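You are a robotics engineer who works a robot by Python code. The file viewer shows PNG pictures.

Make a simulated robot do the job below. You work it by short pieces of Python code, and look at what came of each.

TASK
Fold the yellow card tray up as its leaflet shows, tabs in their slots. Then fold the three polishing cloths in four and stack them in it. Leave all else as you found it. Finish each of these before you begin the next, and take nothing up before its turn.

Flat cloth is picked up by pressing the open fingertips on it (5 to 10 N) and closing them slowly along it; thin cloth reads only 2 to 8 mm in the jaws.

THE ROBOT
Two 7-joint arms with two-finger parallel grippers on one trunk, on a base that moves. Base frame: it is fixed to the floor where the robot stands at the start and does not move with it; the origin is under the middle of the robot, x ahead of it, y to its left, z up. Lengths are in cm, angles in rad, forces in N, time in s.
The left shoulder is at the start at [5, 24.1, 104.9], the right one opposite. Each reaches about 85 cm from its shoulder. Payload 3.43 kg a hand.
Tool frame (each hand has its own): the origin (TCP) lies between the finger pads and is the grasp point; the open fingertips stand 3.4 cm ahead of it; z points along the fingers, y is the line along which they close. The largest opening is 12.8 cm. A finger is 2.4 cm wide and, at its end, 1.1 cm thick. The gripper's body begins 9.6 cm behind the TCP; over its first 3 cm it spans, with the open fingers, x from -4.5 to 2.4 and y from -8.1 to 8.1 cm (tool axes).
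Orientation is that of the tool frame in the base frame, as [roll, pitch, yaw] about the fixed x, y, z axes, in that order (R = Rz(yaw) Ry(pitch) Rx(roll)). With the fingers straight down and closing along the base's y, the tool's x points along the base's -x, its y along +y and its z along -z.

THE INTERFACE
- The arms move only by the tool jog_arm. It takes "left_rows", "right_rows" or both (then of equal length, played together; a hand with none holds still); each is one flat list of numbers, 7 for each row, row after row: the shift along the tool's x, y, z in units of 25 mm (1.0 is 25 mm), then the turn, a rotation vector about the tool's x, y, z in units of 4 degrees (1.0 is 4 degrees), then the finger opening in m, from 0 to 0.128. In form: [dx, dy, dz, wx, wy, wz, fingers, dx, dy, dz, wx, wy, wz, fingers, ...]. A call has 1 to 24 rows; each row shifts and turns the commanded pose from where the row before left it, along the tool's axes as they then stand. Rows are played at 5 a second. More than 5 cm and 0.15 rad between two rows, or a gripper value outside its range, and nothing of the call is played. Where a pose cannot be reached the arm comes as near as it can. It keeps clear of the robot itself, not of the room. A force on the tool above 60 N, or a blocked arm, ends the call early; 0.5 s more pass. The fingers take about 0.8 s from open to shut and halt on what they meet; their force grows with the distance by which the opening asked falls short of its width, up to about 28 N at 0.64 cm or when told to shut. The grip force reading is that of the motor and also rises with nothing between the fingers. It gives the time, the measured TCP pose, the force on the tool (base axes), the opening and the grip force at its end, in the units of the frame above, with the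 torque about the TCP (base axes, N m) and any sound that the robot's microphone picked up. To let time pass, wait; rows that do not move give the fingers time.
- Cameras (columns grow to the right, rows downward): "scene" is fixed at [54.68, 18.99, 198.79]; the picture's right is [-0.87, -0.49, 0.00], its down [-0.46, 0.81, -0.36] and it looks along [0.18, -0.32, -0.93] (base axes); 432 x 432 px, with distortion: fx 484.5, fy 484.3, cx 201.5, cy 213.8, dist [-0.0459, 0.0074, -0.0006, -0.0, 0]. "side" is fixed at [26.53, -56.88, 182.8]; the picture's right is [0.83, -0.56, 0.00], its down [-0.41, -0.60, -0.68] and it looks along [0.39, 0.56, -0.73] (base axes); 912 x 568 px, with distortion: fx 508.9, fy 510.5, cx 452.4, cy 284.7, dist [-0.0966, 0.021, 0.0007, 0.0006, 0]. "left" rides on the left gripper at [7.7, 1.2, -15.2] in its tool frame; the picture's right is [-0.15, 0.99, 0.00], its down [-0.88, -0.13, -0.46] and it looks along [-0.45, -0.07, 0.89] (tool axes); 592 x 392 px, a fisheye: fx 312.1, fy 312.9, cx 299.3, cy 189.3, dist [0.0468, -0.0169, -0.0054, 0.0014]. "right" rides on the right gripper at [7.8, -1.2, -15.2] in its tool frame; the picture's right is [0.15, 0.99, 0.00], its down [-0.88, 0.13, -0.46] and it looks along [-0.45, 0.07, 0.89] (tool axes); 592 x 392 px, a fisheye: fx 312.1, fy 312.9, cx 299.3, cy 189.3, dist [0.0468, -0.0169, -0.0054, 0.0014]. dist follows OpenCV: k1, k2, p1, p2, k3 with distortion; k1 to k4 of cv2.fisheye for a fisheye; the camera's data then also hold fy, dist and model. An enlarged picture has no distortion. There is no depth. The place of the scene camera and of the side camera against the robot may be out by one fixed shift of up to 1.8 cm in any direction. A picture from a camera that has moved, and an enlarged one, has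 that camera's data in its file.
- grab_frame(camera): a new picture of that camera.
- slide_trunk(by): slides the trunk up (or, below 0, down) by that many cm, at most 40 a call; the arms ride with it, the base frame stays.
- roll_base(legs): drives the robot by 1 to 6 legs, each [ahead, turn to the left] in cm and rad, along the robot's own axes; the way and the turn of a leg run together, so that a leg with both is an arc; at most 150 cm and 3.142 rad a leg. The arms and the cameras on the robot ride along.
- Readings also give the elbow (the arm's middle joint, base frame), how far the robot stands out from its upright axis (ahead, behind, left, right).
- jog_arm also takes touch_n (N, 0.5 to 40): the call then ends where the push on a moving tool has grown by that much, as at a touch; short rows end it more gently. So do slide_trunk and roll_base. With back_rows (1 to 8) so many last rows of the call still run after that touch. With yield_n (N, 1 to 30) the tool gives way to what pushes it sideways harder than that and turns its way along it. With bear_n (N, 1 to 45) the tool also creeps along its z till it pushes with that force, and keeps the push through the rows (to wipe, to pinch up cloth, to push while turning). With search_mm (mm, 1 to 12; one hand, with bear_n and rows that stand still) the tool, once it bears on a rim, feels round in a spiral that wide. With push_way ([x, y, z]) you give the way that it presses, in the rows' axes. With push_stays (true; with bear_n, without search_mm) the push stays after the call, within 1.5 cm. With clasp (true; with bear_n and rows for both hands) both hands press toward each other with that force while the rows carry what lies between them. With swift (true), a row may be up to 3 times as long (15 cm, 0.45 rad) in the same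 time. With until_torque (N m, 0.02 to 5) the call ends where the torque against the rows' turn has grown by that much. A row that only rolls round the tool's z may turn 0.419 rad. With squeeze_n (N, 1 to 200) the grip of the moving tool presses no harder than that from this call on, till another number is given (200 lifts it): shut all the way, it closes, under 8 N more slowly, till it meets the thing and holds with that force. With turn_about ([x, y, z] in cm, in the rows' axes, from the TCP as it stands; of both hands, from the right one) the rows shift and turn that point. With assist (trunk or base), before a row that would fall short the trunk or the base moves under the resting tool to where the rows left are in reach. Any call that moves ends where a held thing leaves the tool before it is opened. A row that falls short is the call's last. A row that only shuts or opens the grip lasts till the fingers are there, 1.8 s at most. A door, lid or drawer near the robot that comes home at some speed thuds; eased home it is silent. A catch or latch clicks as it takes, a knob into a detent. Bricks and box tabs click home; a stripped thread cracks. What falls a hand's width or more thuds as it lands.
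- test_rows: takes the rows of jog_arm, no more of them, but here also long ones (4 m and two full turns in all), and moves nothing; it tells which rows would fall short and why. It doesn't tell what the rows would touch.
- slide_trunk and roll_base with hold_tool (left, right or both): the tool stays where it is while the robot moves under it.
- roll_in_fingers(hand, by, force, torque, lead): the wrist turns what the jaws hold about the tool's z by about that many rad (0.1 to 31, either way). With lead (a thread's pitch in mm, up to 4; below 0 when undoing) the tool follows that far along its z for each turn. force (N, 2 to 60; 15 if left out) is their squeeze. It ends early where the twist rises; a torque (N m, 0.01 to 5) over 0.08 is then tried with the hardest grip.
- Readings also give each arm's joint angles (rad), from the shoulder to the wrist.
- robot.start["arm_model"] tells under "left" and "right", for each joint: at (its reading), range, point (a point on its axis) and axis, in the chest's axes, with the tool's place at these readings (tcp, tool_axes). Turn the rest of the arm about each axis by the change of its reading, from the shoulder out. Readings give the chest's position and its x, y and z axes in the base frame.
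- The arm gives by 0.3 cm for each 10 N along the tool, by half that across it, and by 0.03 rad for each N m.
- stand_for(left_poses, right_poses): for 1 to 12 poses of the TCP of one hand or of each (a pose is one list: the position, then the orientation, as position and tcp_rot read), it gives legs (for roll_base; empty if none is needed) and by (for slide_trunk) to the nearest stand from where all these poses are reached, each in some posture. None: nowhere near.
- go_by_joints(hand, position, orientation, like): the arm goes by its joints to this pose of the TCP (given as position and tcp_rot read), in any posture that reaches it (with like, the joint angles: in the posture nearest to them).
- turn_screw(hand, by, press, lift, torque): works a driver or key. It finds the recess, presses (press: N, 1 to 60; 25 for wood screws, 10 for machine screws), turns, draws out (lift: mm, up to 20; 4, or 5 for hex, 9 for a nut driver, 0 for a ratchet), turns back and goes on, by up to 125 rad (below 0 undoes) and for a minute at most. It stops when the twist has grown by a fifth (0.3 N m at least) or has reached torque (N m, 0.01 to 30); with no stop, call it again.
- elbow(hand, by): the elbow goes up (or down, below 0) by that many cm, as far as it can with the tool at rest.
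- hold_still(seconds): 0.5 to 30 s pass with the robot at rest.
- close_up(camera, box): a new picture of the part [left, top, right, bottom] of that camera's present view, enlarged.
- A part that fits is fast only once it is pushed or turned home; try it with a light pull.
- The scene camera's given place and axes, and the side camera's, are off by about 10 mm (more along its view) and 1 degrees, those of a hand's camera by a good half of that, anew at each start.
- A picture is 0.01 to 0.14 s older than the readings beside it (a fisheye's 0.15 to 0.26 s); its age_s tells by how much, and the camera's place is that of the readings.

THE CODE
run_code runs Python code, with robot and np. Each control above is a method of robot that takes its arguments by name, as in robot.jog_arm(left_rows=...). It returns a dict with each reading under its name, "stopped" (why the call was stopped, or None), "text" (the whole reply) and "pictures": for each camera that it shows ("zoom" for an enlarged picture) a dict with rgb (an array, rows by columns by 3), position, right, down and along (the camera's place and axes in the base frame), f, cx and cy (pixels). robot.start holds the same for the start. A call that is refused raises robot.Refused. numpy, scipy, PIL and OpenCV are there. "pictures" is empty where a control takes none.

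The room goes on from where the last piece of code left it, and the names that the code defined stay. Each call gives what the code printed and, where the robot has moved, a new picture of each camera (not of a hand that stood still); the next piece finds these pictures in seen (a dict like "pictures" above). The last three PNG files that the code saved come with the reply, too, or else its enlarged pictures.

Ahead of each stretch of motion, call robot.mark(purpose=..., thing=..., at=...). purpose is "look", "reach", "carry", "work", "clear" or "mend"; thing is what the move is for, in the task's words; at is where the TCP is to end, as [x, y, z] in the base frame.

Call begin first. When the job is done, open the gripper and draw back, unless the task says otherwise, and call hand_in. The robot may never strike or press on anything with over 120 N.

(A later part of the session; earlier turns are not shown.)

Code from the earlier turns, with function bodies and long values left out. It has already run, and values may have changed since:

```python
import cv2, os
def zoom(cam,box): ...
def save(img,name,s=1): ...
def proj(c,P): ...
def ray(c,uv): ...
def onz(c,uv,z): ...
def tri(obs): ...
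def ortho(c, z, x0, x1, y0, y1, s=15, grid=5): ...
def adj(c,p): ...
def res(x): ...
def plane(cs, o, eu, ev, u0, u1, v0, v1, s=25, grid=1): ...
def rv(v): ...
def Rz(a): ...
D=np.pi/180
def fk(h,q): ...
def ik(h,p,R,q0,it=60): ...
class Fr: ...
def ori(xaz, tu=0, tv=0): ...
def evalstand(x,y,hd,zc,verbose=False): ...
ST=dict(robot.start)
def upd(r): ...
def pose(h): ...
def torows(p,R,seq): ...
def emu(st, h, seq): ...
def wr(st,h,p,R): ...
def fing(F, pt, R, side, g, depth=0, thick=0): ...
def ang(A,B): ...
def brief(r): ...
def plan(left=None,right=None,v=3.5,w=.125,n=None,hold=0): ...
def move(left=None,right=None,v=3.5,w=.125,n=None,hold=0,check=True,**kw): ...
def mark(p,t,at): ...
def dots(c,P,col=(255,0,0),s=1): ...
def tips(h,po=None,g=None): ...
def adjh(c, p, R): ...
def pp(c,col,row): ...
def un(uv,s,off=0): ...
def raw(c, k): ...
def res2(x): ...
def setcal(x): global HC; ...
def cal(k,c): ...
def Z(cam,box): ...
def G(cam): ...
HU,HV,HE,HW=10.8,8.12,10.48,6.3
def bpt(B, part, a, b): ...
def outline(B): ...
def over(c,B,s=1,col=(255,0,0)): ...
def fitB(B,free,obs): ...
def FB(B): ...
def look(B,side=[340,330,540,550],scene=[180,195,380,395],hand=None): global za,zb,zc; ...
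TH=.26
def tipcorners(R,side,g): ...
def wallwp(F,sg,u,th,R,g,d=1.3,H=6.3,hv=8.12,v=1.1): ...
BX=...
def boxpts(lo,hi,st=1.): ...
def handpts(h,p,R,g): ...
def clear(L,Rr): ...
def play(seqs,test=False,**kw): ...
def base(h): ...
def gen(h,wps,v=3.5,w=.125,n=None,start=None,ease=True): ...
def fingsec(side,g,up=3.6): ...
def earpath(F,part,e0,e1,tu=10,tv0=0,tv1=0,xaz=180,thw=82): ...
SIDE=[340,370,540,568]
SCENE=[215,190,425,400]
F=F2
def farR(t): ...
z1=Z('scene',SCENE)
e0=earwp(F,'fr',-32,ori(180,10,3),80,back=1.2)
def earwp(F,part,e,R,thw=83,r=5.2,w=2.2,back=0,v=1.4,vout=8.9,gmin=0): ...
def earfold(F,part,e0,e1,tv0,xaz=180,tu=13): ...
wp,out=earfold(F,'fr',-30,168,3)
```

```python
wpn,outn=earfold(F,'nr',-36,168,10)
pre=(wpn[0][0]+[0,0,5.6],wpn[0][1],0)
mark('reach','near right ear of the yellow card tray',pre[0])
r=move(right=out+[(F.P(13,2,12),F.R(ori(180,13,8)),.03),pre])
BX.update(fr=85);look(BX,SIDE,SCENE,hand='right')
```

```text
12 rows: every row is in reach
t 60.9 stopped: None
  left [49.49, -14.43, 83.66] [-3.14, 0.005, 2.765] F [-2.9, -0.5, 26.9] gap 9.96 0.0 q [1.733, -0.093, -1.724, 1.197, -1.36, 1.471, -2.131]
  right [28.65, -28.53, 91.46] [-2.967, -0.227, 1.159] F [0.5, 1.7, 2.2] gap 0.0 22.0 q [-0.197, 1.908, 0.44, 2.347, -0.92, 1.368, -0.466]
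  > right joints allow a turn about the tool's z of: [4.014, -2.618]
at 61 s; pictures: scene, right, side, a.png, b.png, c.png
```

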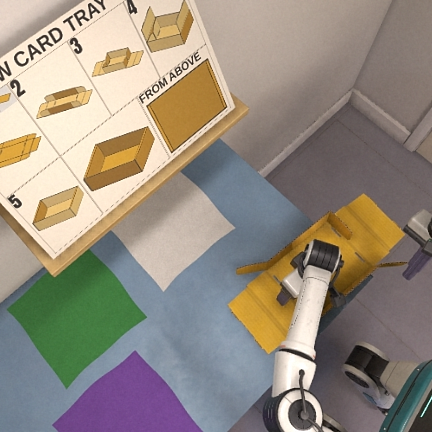

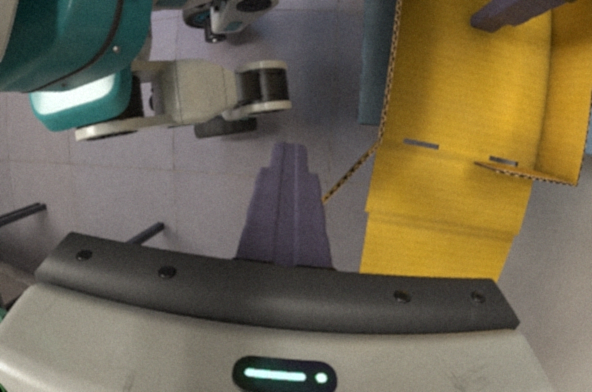

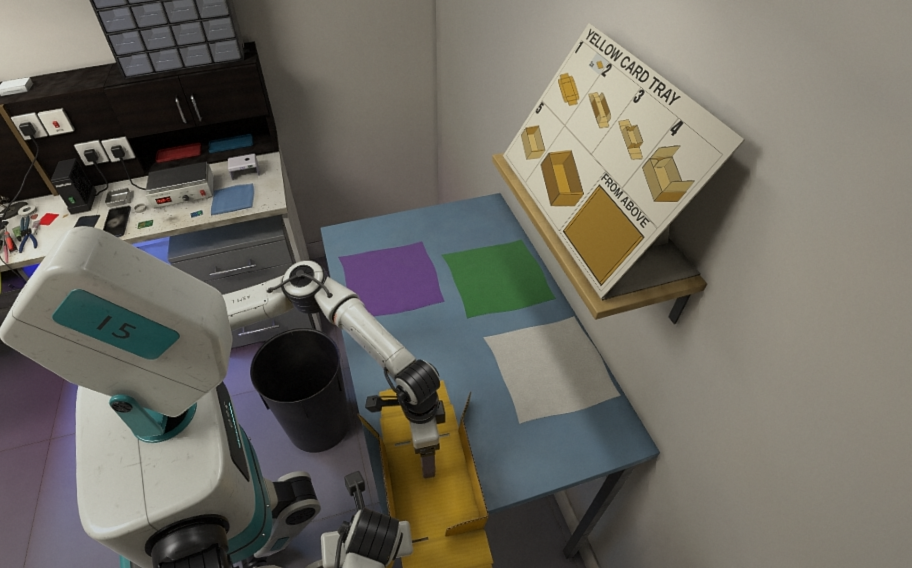

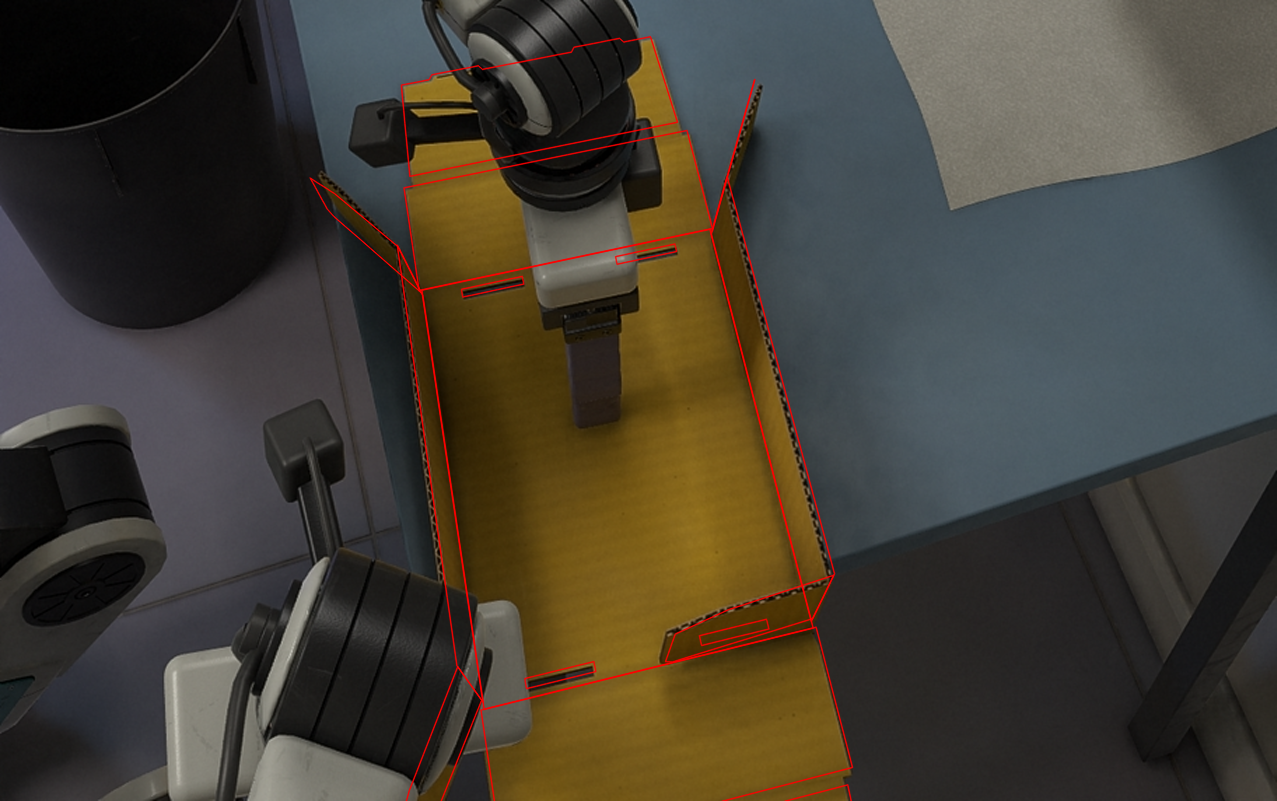

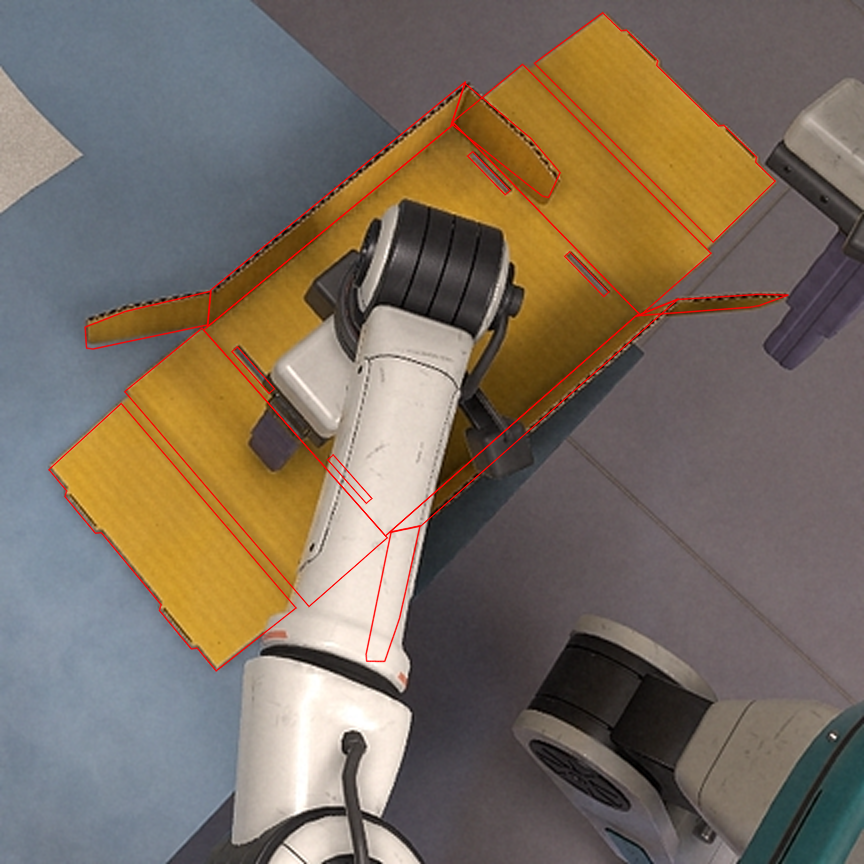

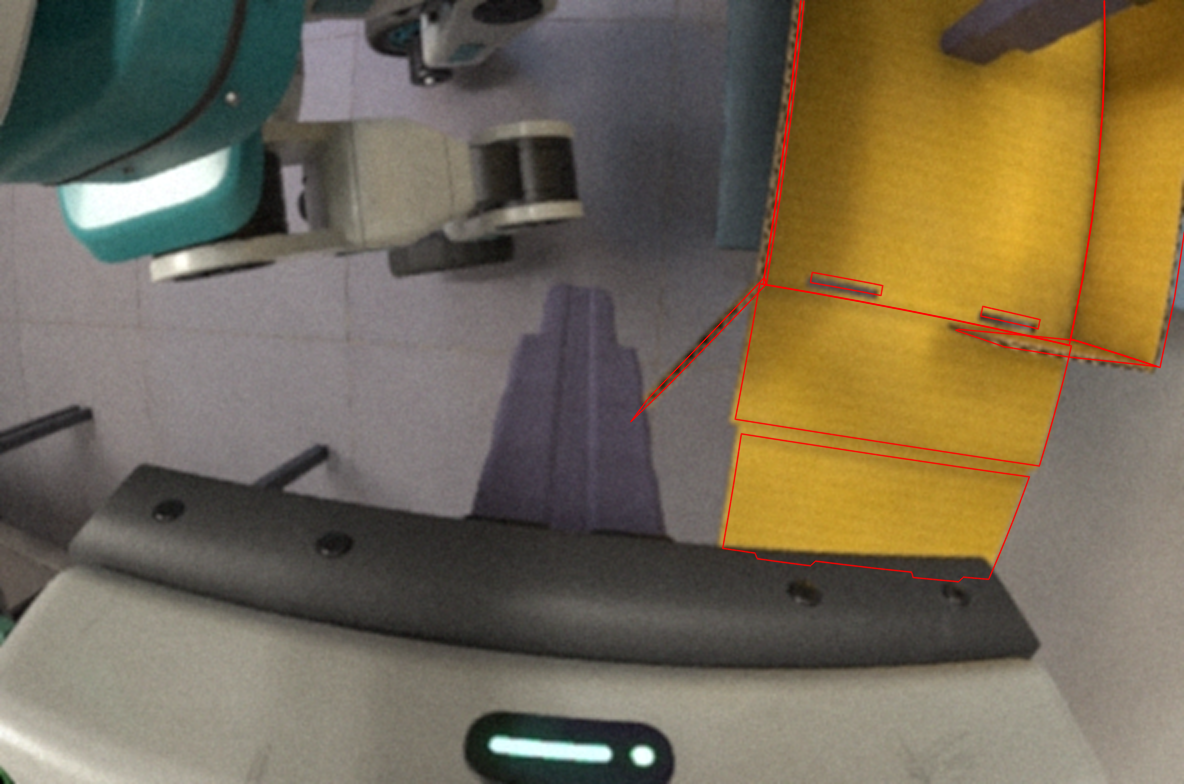

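```python
def mom(t): return t if t<15 else 15+.44*(t-15)
def imom(m): return m if m<15 else 15+(m-15)/.44
def chain(t1,t2,t3):
    P=[np.array([HU,-.05])];t=0
    for l,a in zip((6.33,.65,6.03),(t1,t2,t3)):t+=a*D;P.append(P[-1]+l*np.array([np.cos(t),np.sin(t)]))
    return np.array(P)
def curl(t1,r=4.6):
    t2=t3=0
    for i in range(60):
        P=chain(t1,t2,t3);d=(P[3]-P[2])/6.03;c=P[2]+d*r;arm=[(c-p)@d for p in P[:3]]
        t2=.7*t2+.3*imom(mom(t1)*arm[1]/arm[0]);t3=.7*t3+.3*imom(mom(t1)*arm[2]/arm[0])
    return t1,t2,t3
for t in(0,15,30,45,60,70,75,80,90):print(np.round(curl(t)),chain(*curl(t))[3].round(1))
def endwp(F,su,ts,tilt,g=None,r=4.0,d=2.2,back=0,v=1.5,uout=11.0,xaz=270,dv=0):
    # the inner finger pushes on the inner wall's outer face; (s,w) = (outward, up)
    P=chain(*ts);beta=sum(ts);dr=(P[3]-P[2])/6.03;n=np.array([dr[1],-dr[0]]);T=tilt*D
    out=np.array([np.cos(T),-np.sin(T)]);upf=np.array([np.sin(T),np.cos(T)])
    if beta<90-tilt: pad=P[3]+n*(TH/2+back)+out*1.3-upf*d
    else:
        c=np.array([[0,0],-out*1.0]);k=np.argmin(c@n);pad=P[2]+dr*r+n*(TH/2+back)-c[k]
    if g is None: g=max(0,(uout-pad[0])/np.cos(T))/100
    R=ori(xaz,su*tilt,0);side=int(np.sign(-su*R[0,1]))
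    return fing(F,(su*pad[0],dv,pad[1]),R,side,g)+(v,)
pre=endwp(F,1,(0,0,0),38,0,back=0);pre=(pre[0]+F.M@[1.6,0,-.6],pre[1],0)
print(F.inv(pre[0]),F.inv(tips('right',pre[:2],0)))
mark('work','fold in the near right ear of the yellow card tray',wpn[-1][0])
r=move(right=wpn,hold=1)
save(over(G('right'),dict(BX,nr=168),2),'c.png')
if r and not r['stopped']:
    mark('reach','right end flap of the yellow card tray',pre[0])
    r=move(right=outn+[(F.P(21,-4,11.5),F.R(ori(220,22,0)),.02),(pre[0]+F.M@[2.5,0,5],pre[1],0),pre+(2,)])
    BX.update(nr=85);look(BX,SIDE,[232,170,432,370],hand='right')
```

```text
[0. 0. 0.] [23.8 -0. ]
[15.  7.  6.] [22.8  4.7]
[30. 10.  9.] [20.7  8.1]
[45. 13. 12.] [17.6 10.7]
[60. 21. 16.] [13.2 12. ]
[  70. -132. -123.] [7.3 5.8]
[75. 30. 25.] [ 8.4 11.3]
[ 80. 511. 534.] [15.7 10. ]
[ 90. 244. 268.] [8.6 0.7]
[ 2.71732078e+01  2.68421354e-15 -6.34747014e-01] [[25.07995873  1.2        -3.31398358]
 [25.07995873 -1.2        -3.31398358]
 [25.07995873  1.2        -3.31398358]
 [25.07995873 -1.2        -3.31398358]]
18 rows: every row is in reach
t 64.6 stopped: None
  left [49.5, -14.44, 83.66] [-3.14, 0.005, 2.766] F [-2.8, -0.2, 27.0] gap 9.96 0.0 q [1.733, -0.093, -1.724, 1.197, -1.36, 1.471, -2.129]
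  right [36.93, -24.28, 85.53] [3.04, -0.225, 1.223] F [-1.5, 1.1, 2.9] gap 1.98 0.2 q [-0.55, 2.253, 0.546, 2.368, -1.274, 0.855, -0.225]
  > right joints allow a turn about the tool's z of: [3.491, -2.793]
22 rows: every row is in reach
t 69.6 stopped: None
  left [49.5, -14.44, 83.66] [-3.14, 0.007, 2.766] F [-2.5, -0.6, 26.8] gap 9.96 0.0 q [1.731, -0.093, -1.726, 1.197, -1.361, 1.47, -2.129]
  right [37.24, -46.69, 79.51] [2.477, -0.002, 2.78] F [-1.1, 1.1, 1.9] gap 0.0 21.4 q [-0.113, 1.112, 0.351, 1.653, -1.361, 1.662, -2.868]
  > right joints allow a turn about the tool's z of: [5.934, -0.175]
at 70 s; pictures: scene, right, side, a.png, b.png, c.png
```

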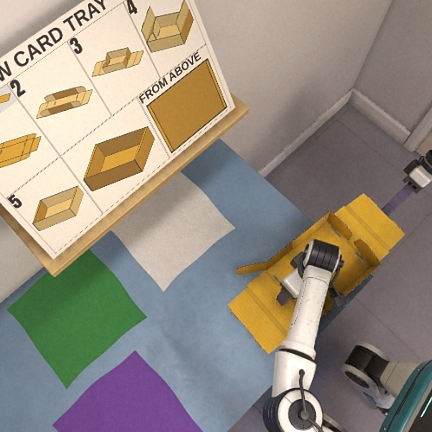

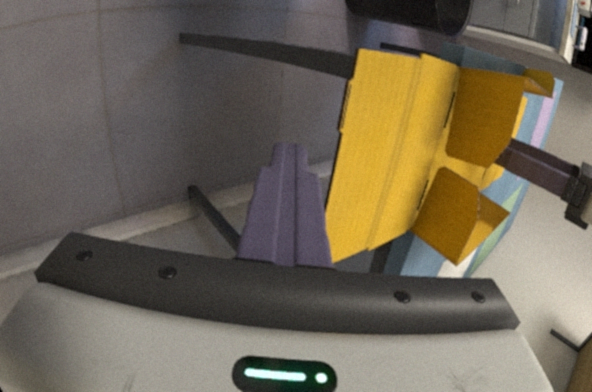

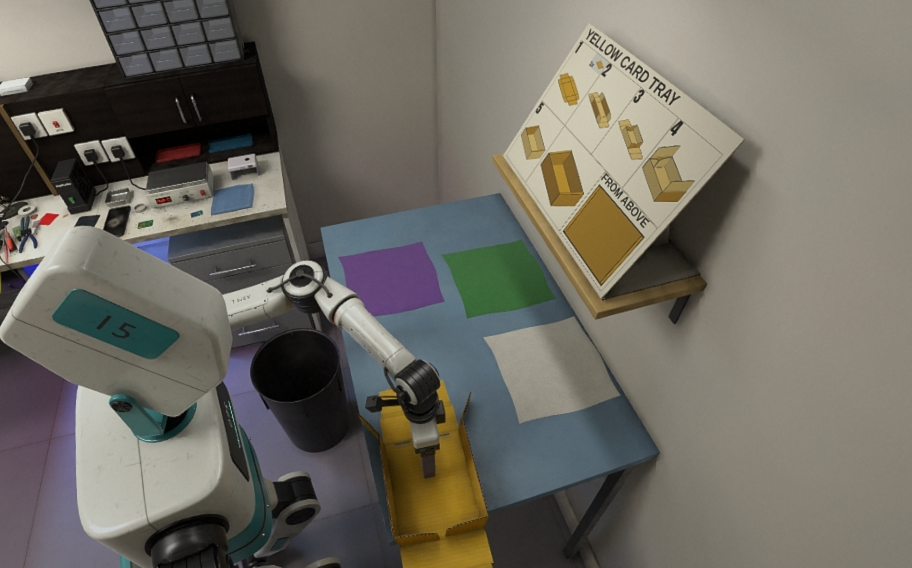

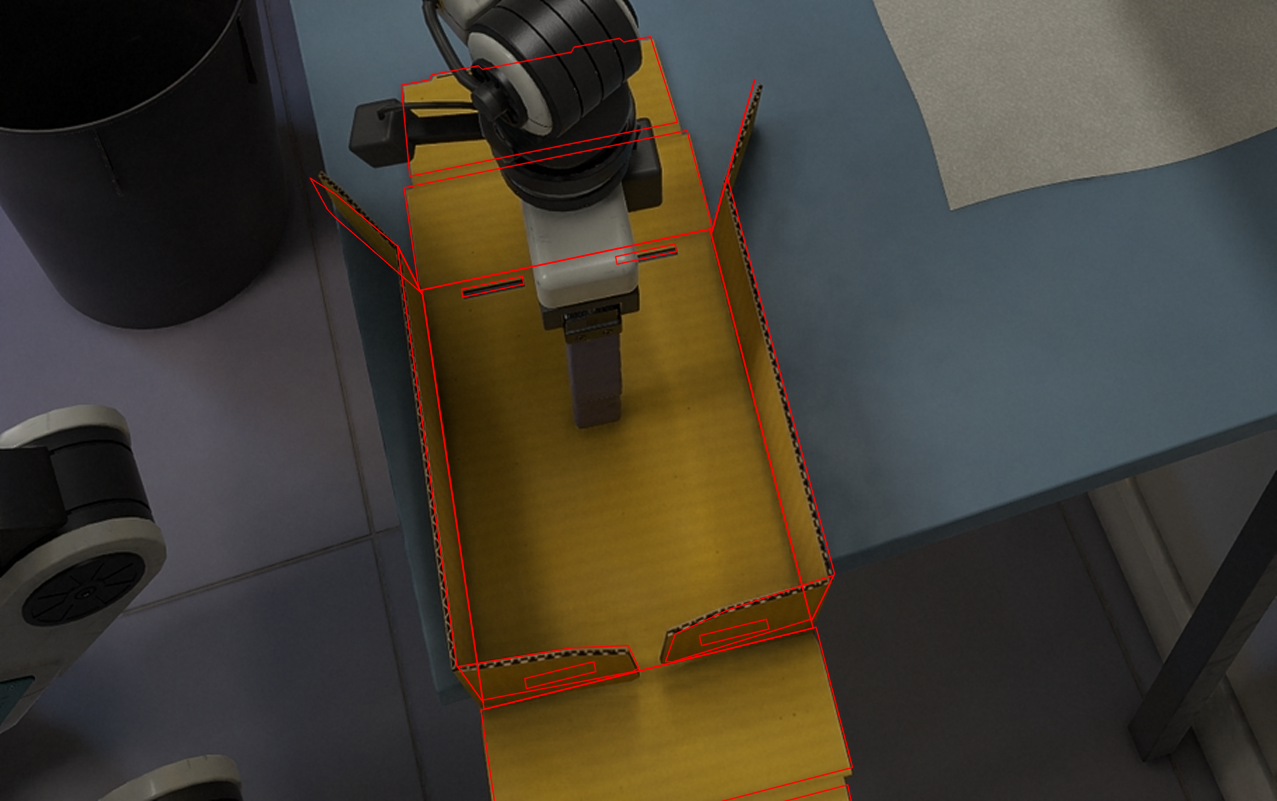

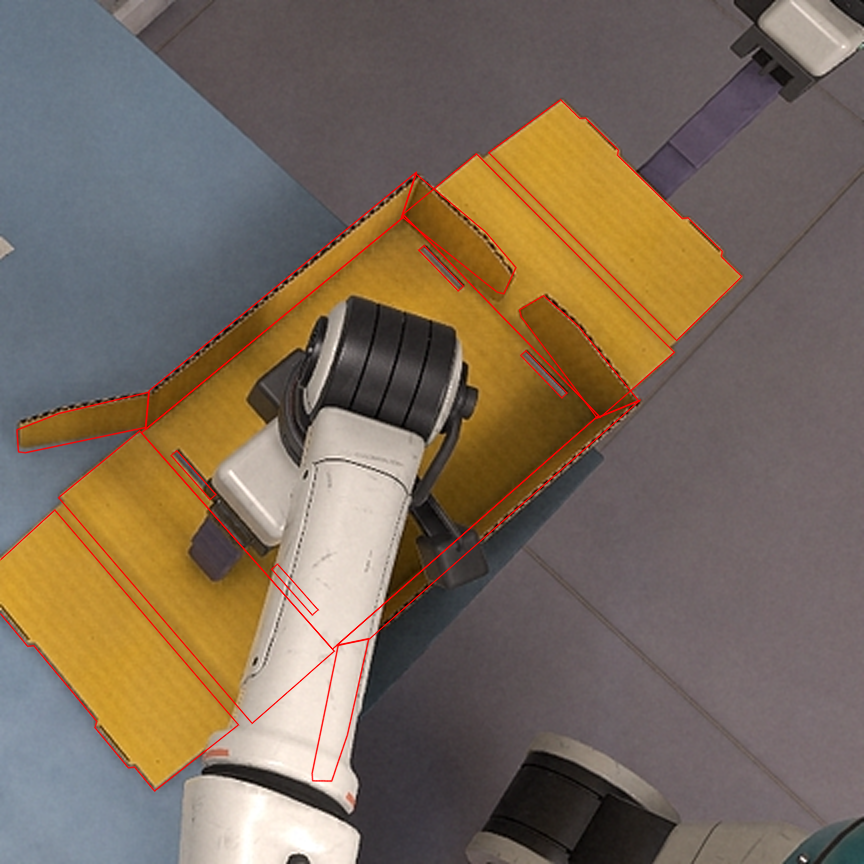

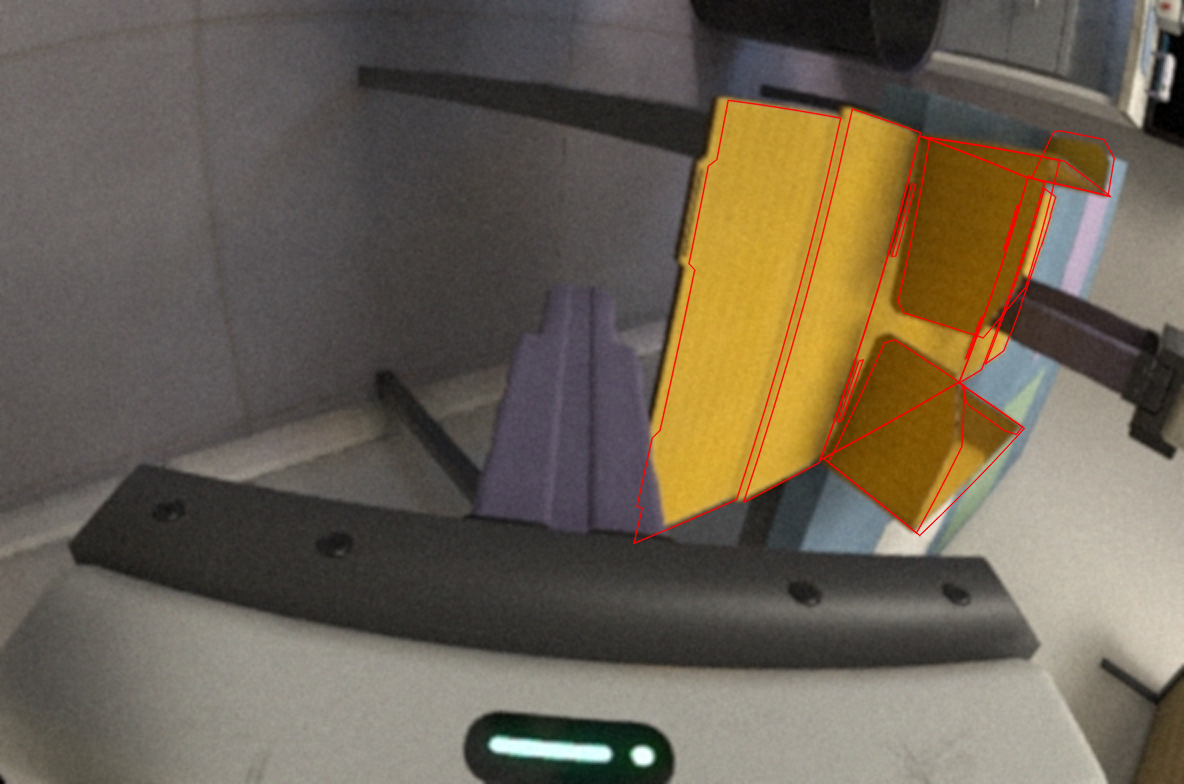

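```python
CURL=[(0,0,0),(7,3,3),(15,7,6),(22,8,8),(30,10,9),(38,11,10),(45,13,12),(53,17,14),(60,21,16),(66,24,19),(72,27,22),(78,31,26),(83,35,31),(87,39,37)]
def endA(F,su,xaz=270):
    wp=[]
    for ts in CURL:
        t=ts[0];wp.append(endwp(F,su,ts,float(np.interp(t,[0,50],[38,25])),float(np.interp(t,[15,62],[0,.078])),r=float(np.interp(sum(ts),[70,150],[3.9,4.4])),v=1.6,xaz=xaz))
    return wp
wp=endA(F,1)
for x in wp:print(F.inv(tips('right',x[:2],x[2]*100))[[0,2]][:,[0,2]].round(1).tolist(),round(x[2],3),clear(pose('left')+(.1,),x))
mark('work','fold the right end of the yellow card tray up and over',wp[-1][0])
r=move(right=wp)
BX.update(r1=87,r2=39,r3=37,nr=90,fr=90);SCENE=[232,170,432,370];look(BX,SIDE,SCENE,hand='right')
```

```text
[[23.5, -2.7], [23.5, -2.7]] 0.0 23.6
[[23.4, -0.5], [23.4, -0.5]] 0.0 23.1
[[22.7, 2.0], [22.7, 2.0]] 0.0 22.2
[[23.0, 3.1], [22.0, 3.7]] 0.012 21.5
[[23.0, 4.2], [20.9, 5.4]] 0.025 20.3
[[22.9, 5.1], [19.5, 6.9]] 0.038 18.6
[[22.4, 5.9], [18.0, 8.2]] 0.05 16.8
[[22.0, 6.5], [16.3, 9.1]] 0.063 14.9
[[21.4, 6.5], [14.6, 9.7]] 0.075 13.1
[[20.1, 6.6], [13.1, 9.9]] 0.078 11.6
[[18.6, 6.6], [11.5, 9.9]] 0.078 10.1
[[16.9, 6.2], [9.9, 9.5]] 0.078 8.6
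[[15.5, 5.5], [8.5, 8.8]] 0.078 7.5
[[13.6, 4.9], [6.6, 8.2]] 0.078 5.7
16 rows: every row is in reach
t 73.2 stopped: None
  left [49.51, -14.44, 83.66] [-3.14, 0.007, 2.766] F [-2.4, -0.7, 26.9] gap 9.96 0.1 q [1.731, -0.093, -1.726, 1.197, -1.361, 1.47, -2.129]
  right [42.69, -32.15, 89.94] [2.704, 0.007, 2.772] F [-1.8, -1.2, 3.6] gap 7.68 0.0 q [0.827, 1.086, -0.428, 1.979, -1.45, 1.747, -2.138]
  > right joints allow a turn about the tool's z of: [5.061, -0.873]
at 73 s; pictures: scene, right, side, a.png, b.png, c.png
```

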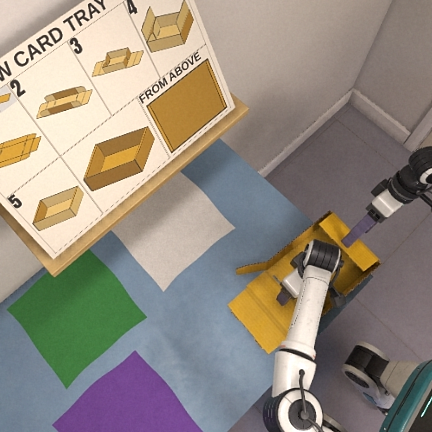

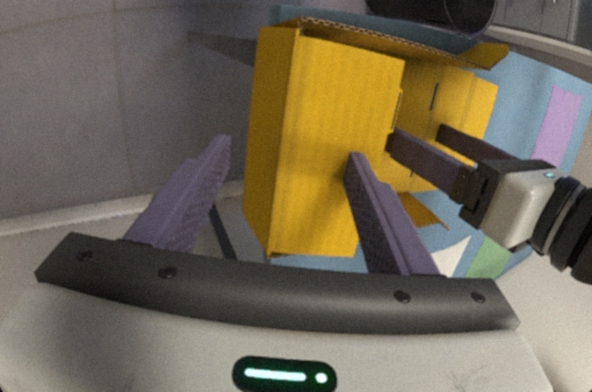

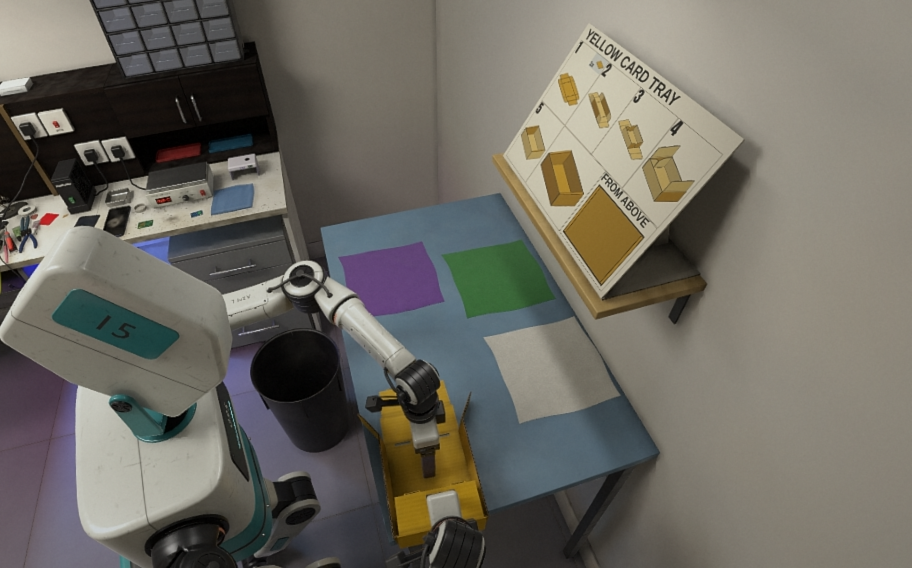

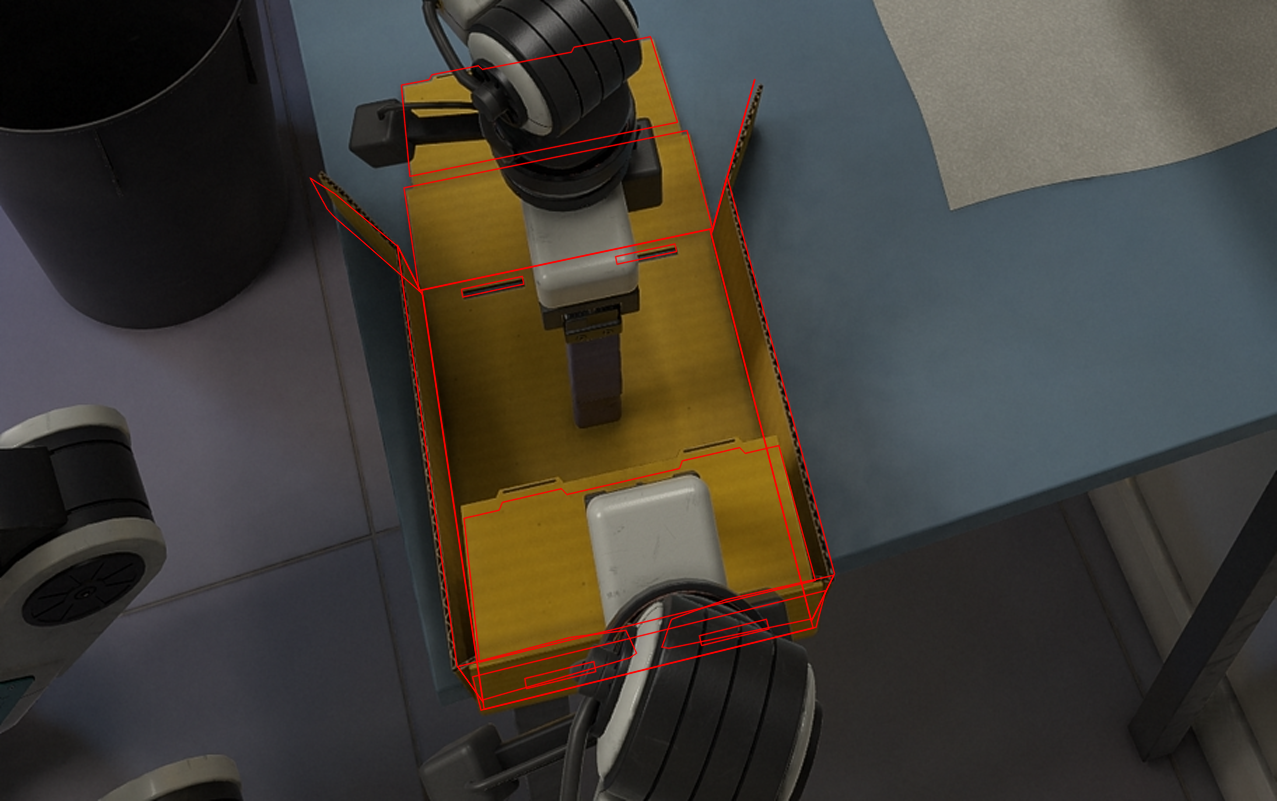

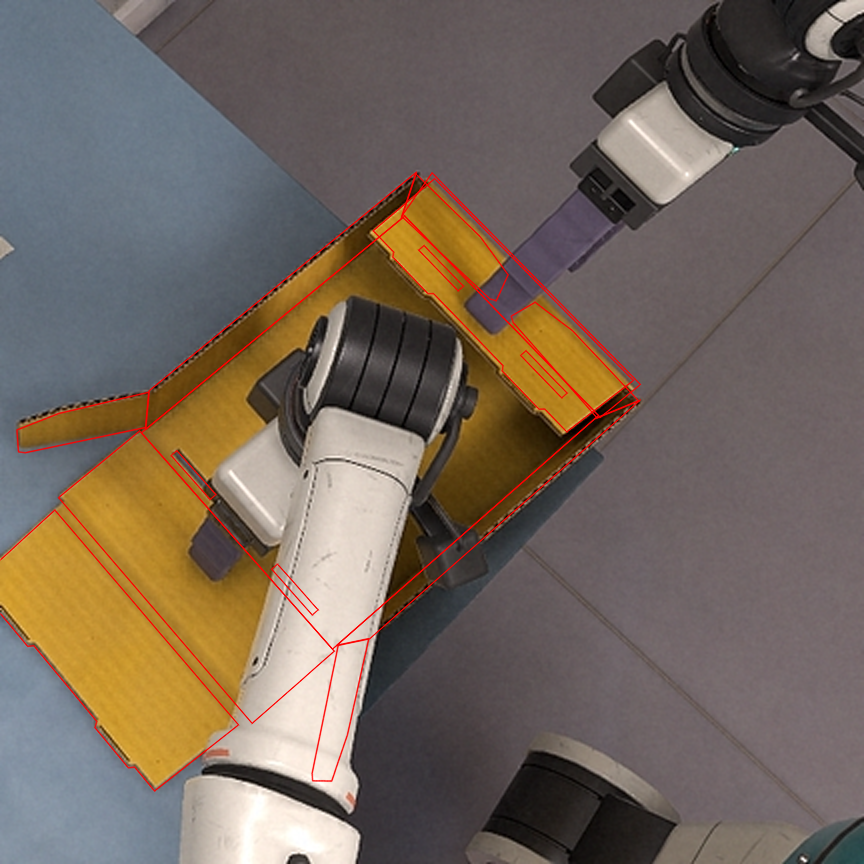

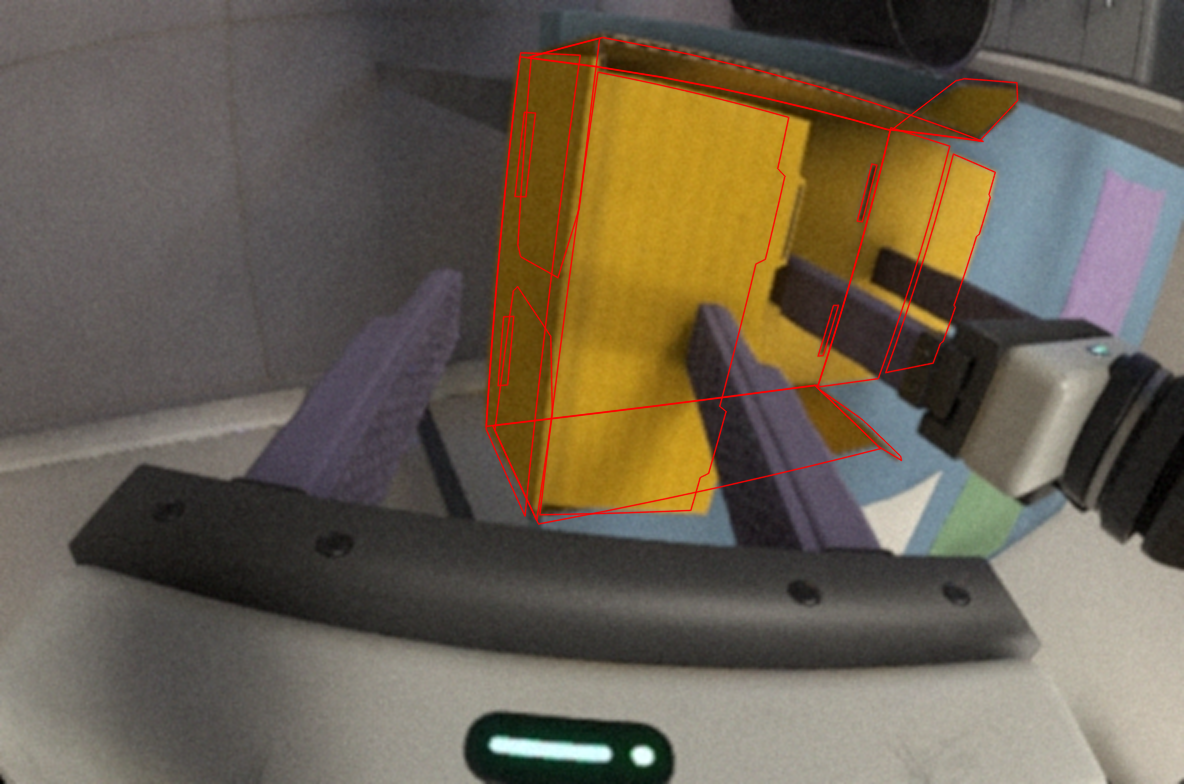

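```python
def endB(F,su,betas,xaz=270):
    wp=[]
    for b in betas:
        tilt=float(np.interp(b,[165,185,210,235,258,268],[25,21,13,8,2,0]));uo=float(np.interp(b,[163,185,230,262],[13.6,11.2,11.0,10.98]))
        wp.append(endwp(F,su,(90,(b-90)/2,(b-90)/2),tilt,None,r=4.4,uout=uo,v=.9,xaz=xaz))
    return wp
wp=endB(F,1,[173,185,197,210,222,235]);wp2=endB(F,1,[247,258,266])
for x in wp+wp2:print(F.inv(tips('right',x[:2],x[2]*100))[[0,2]][:,[0,2]].round(1).tolist(),round(x[2],3),clear(pose('left')+(.1,),x))
save(Z('scene',[310,200,390,280]),'c.png',2)
mark('work','roll the right inner wall of the yellow card tray down',wp2[-1][0])
r=move(right=wp,w=.07,touch_n=14)
BX.update(r1=90,r2=72,r3=73);look(BX,SIDE,SCENE,hand='right')
```

```text
[[12.5, 4.6], [6.0, 7.4]] 0.071 5.2
[[11.2, 4.4], [5.9, 6.5]] 0.056 5.3
[[11.1, 3.9], [6.0, 5.5]] 0.054 5.1
[[11.1, 3.4], [6.4, 4.5]] 0.049 3.8
[[11.0, 2.9], [6.8, 3.7]] 0.043 3.0
[[11.0, 2.5], [7.5, 2.9]] 0.035 2.4
[[11.0, 2.2], [8.3, 2.4]] 0.027 2.0
[[11.0, 2.0], [9.1, 2.1]] 0.019 1.7
[[11.0, 1.9], [9.7, 1.9]] 0.013 1.7
7 rows: every row is in reach
t 75.6 stopped: stopped in row 7 (right hand): the force on the tool changed by as much as was asked; the commanded pose now lies on the row's line, as far along as the tool got
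  left [49.51, -14.44, 83.66] [-3.14, 0.005, 2.768] F [-2.4, -0.6, 26.3] gap 9.96 0.1 q [1.733, -0.091, -1.724, 1.197, -1.36, 1.471, -2.129]
  right [43.28, -30.71, 87.28] [2.957, -0.002, 2.77] F [-2.8, -3.3, 0.0] gap 3.39 7.5 q [1.056, 0.969, -0.738, 1.977, -1.604, 1.874, -1.995]
  > right joints allow a turn about the tool's z of: [4.887, -0.873]
  > stopped in row 7 (right hand): the force on the tool changed by as much as was asked; the commanded pose now lies on the row's line, as far along as the tool got
at 76 s; pictures: scene, right, side, a.png, b.png, c.png
```

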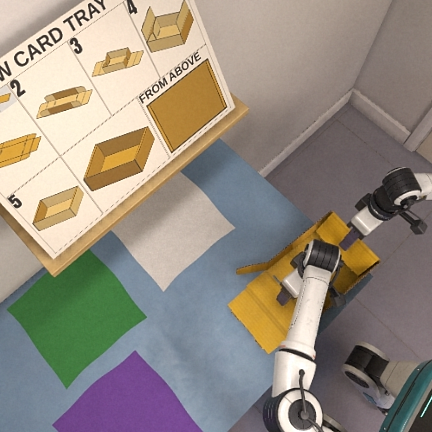

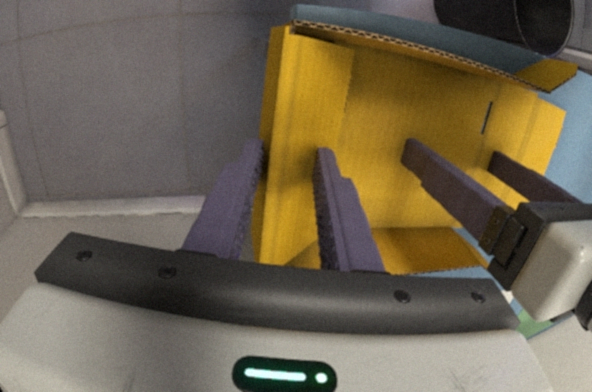

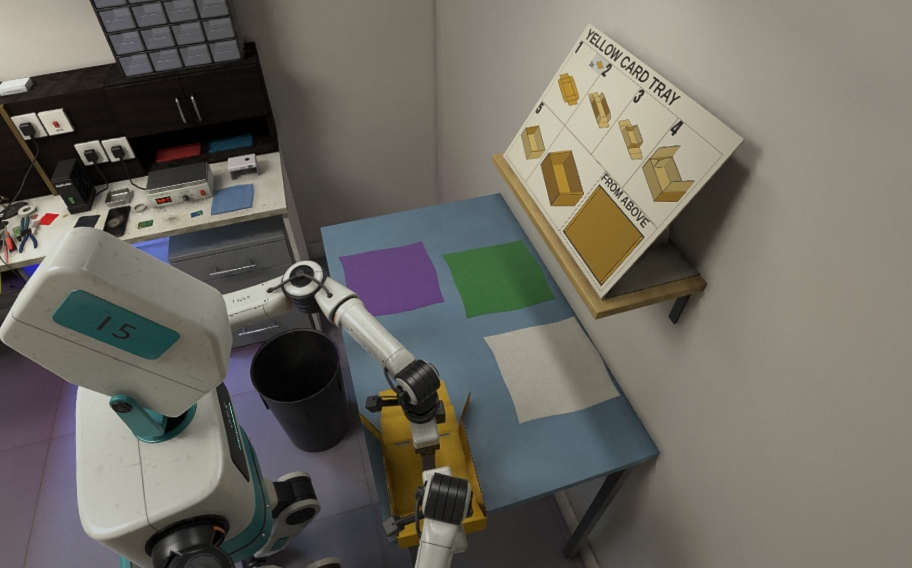

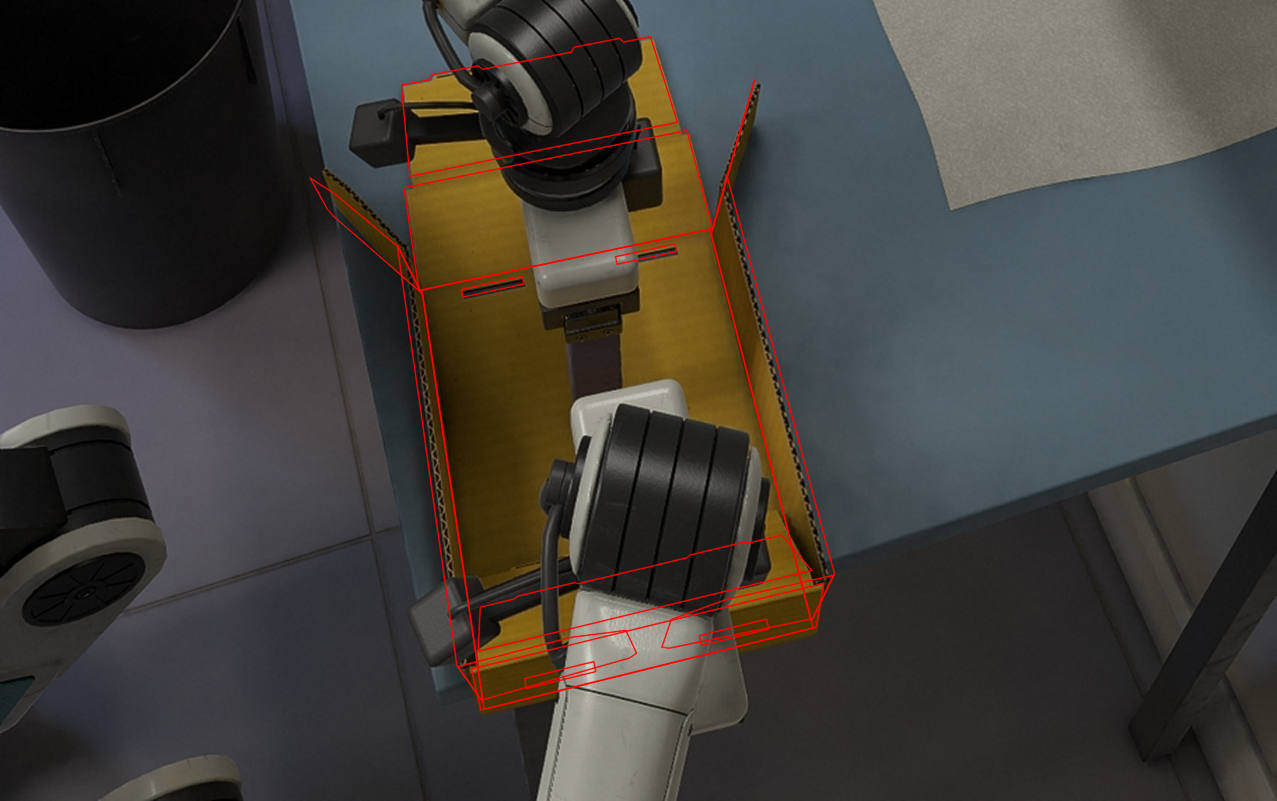

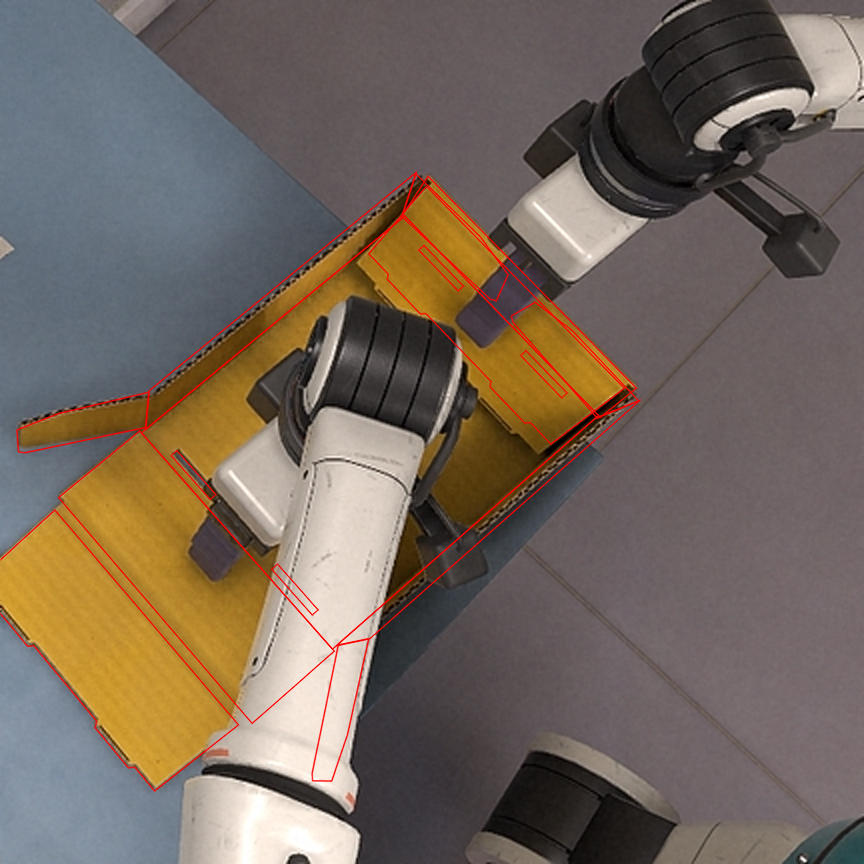

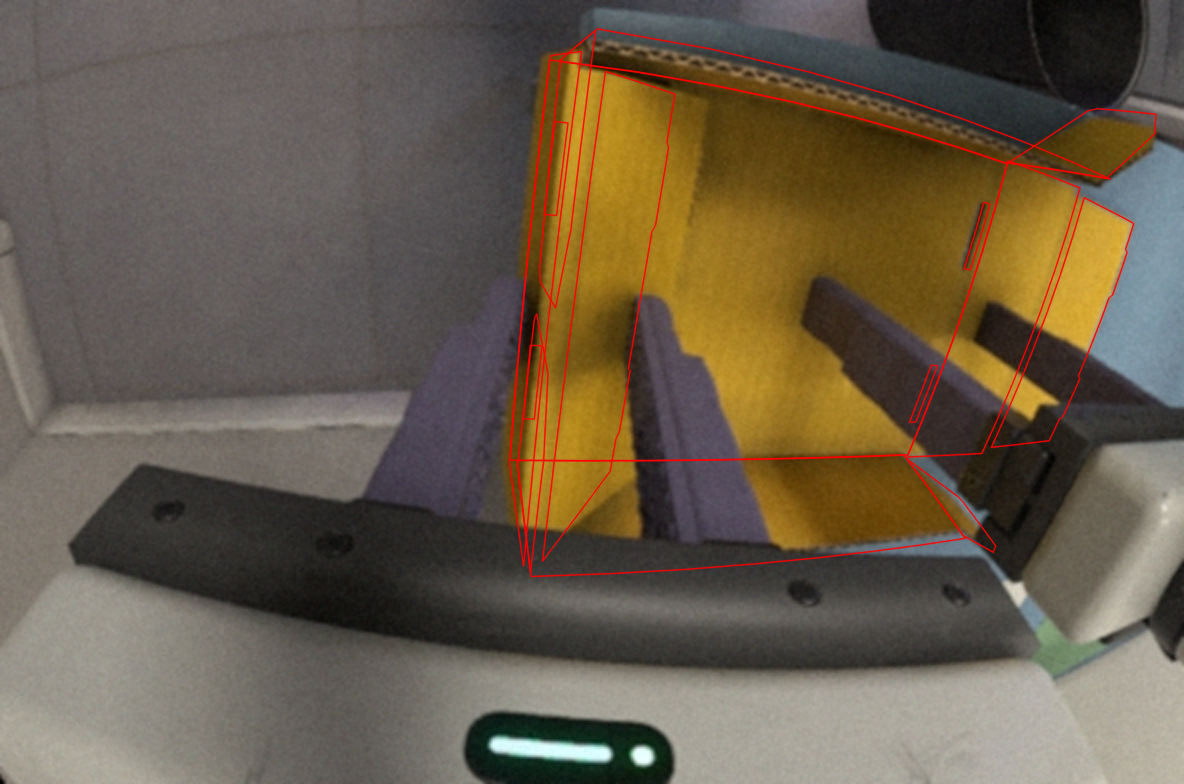

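```python
print(F.inv(tips('right')).round(2),ST['right_torque'])
a=Z('scene',[305,200,377,272]);b_=Z('right',[230,0,400,170]);c_=Z('left',[0,90,170,260]);d_=Z('side',[385,490,500,568])
save(np.hstack([cv2.resize(x['rgb'],(760,760)) for x in(a,b_)]),'a.png');save(c_,'b.png',1.4);save(d_,'c.png',1.2)
```

```text
[[11.08  1.2   3.42]
 [11.07 -1.2   3.43]
 [ 7.75  1.21  4.05]
 [ 7.74 -1.19  4.05]] [-0.92, 0.03, 0.08]
at 76 s; pictures: a.png, b.png, c.png
```

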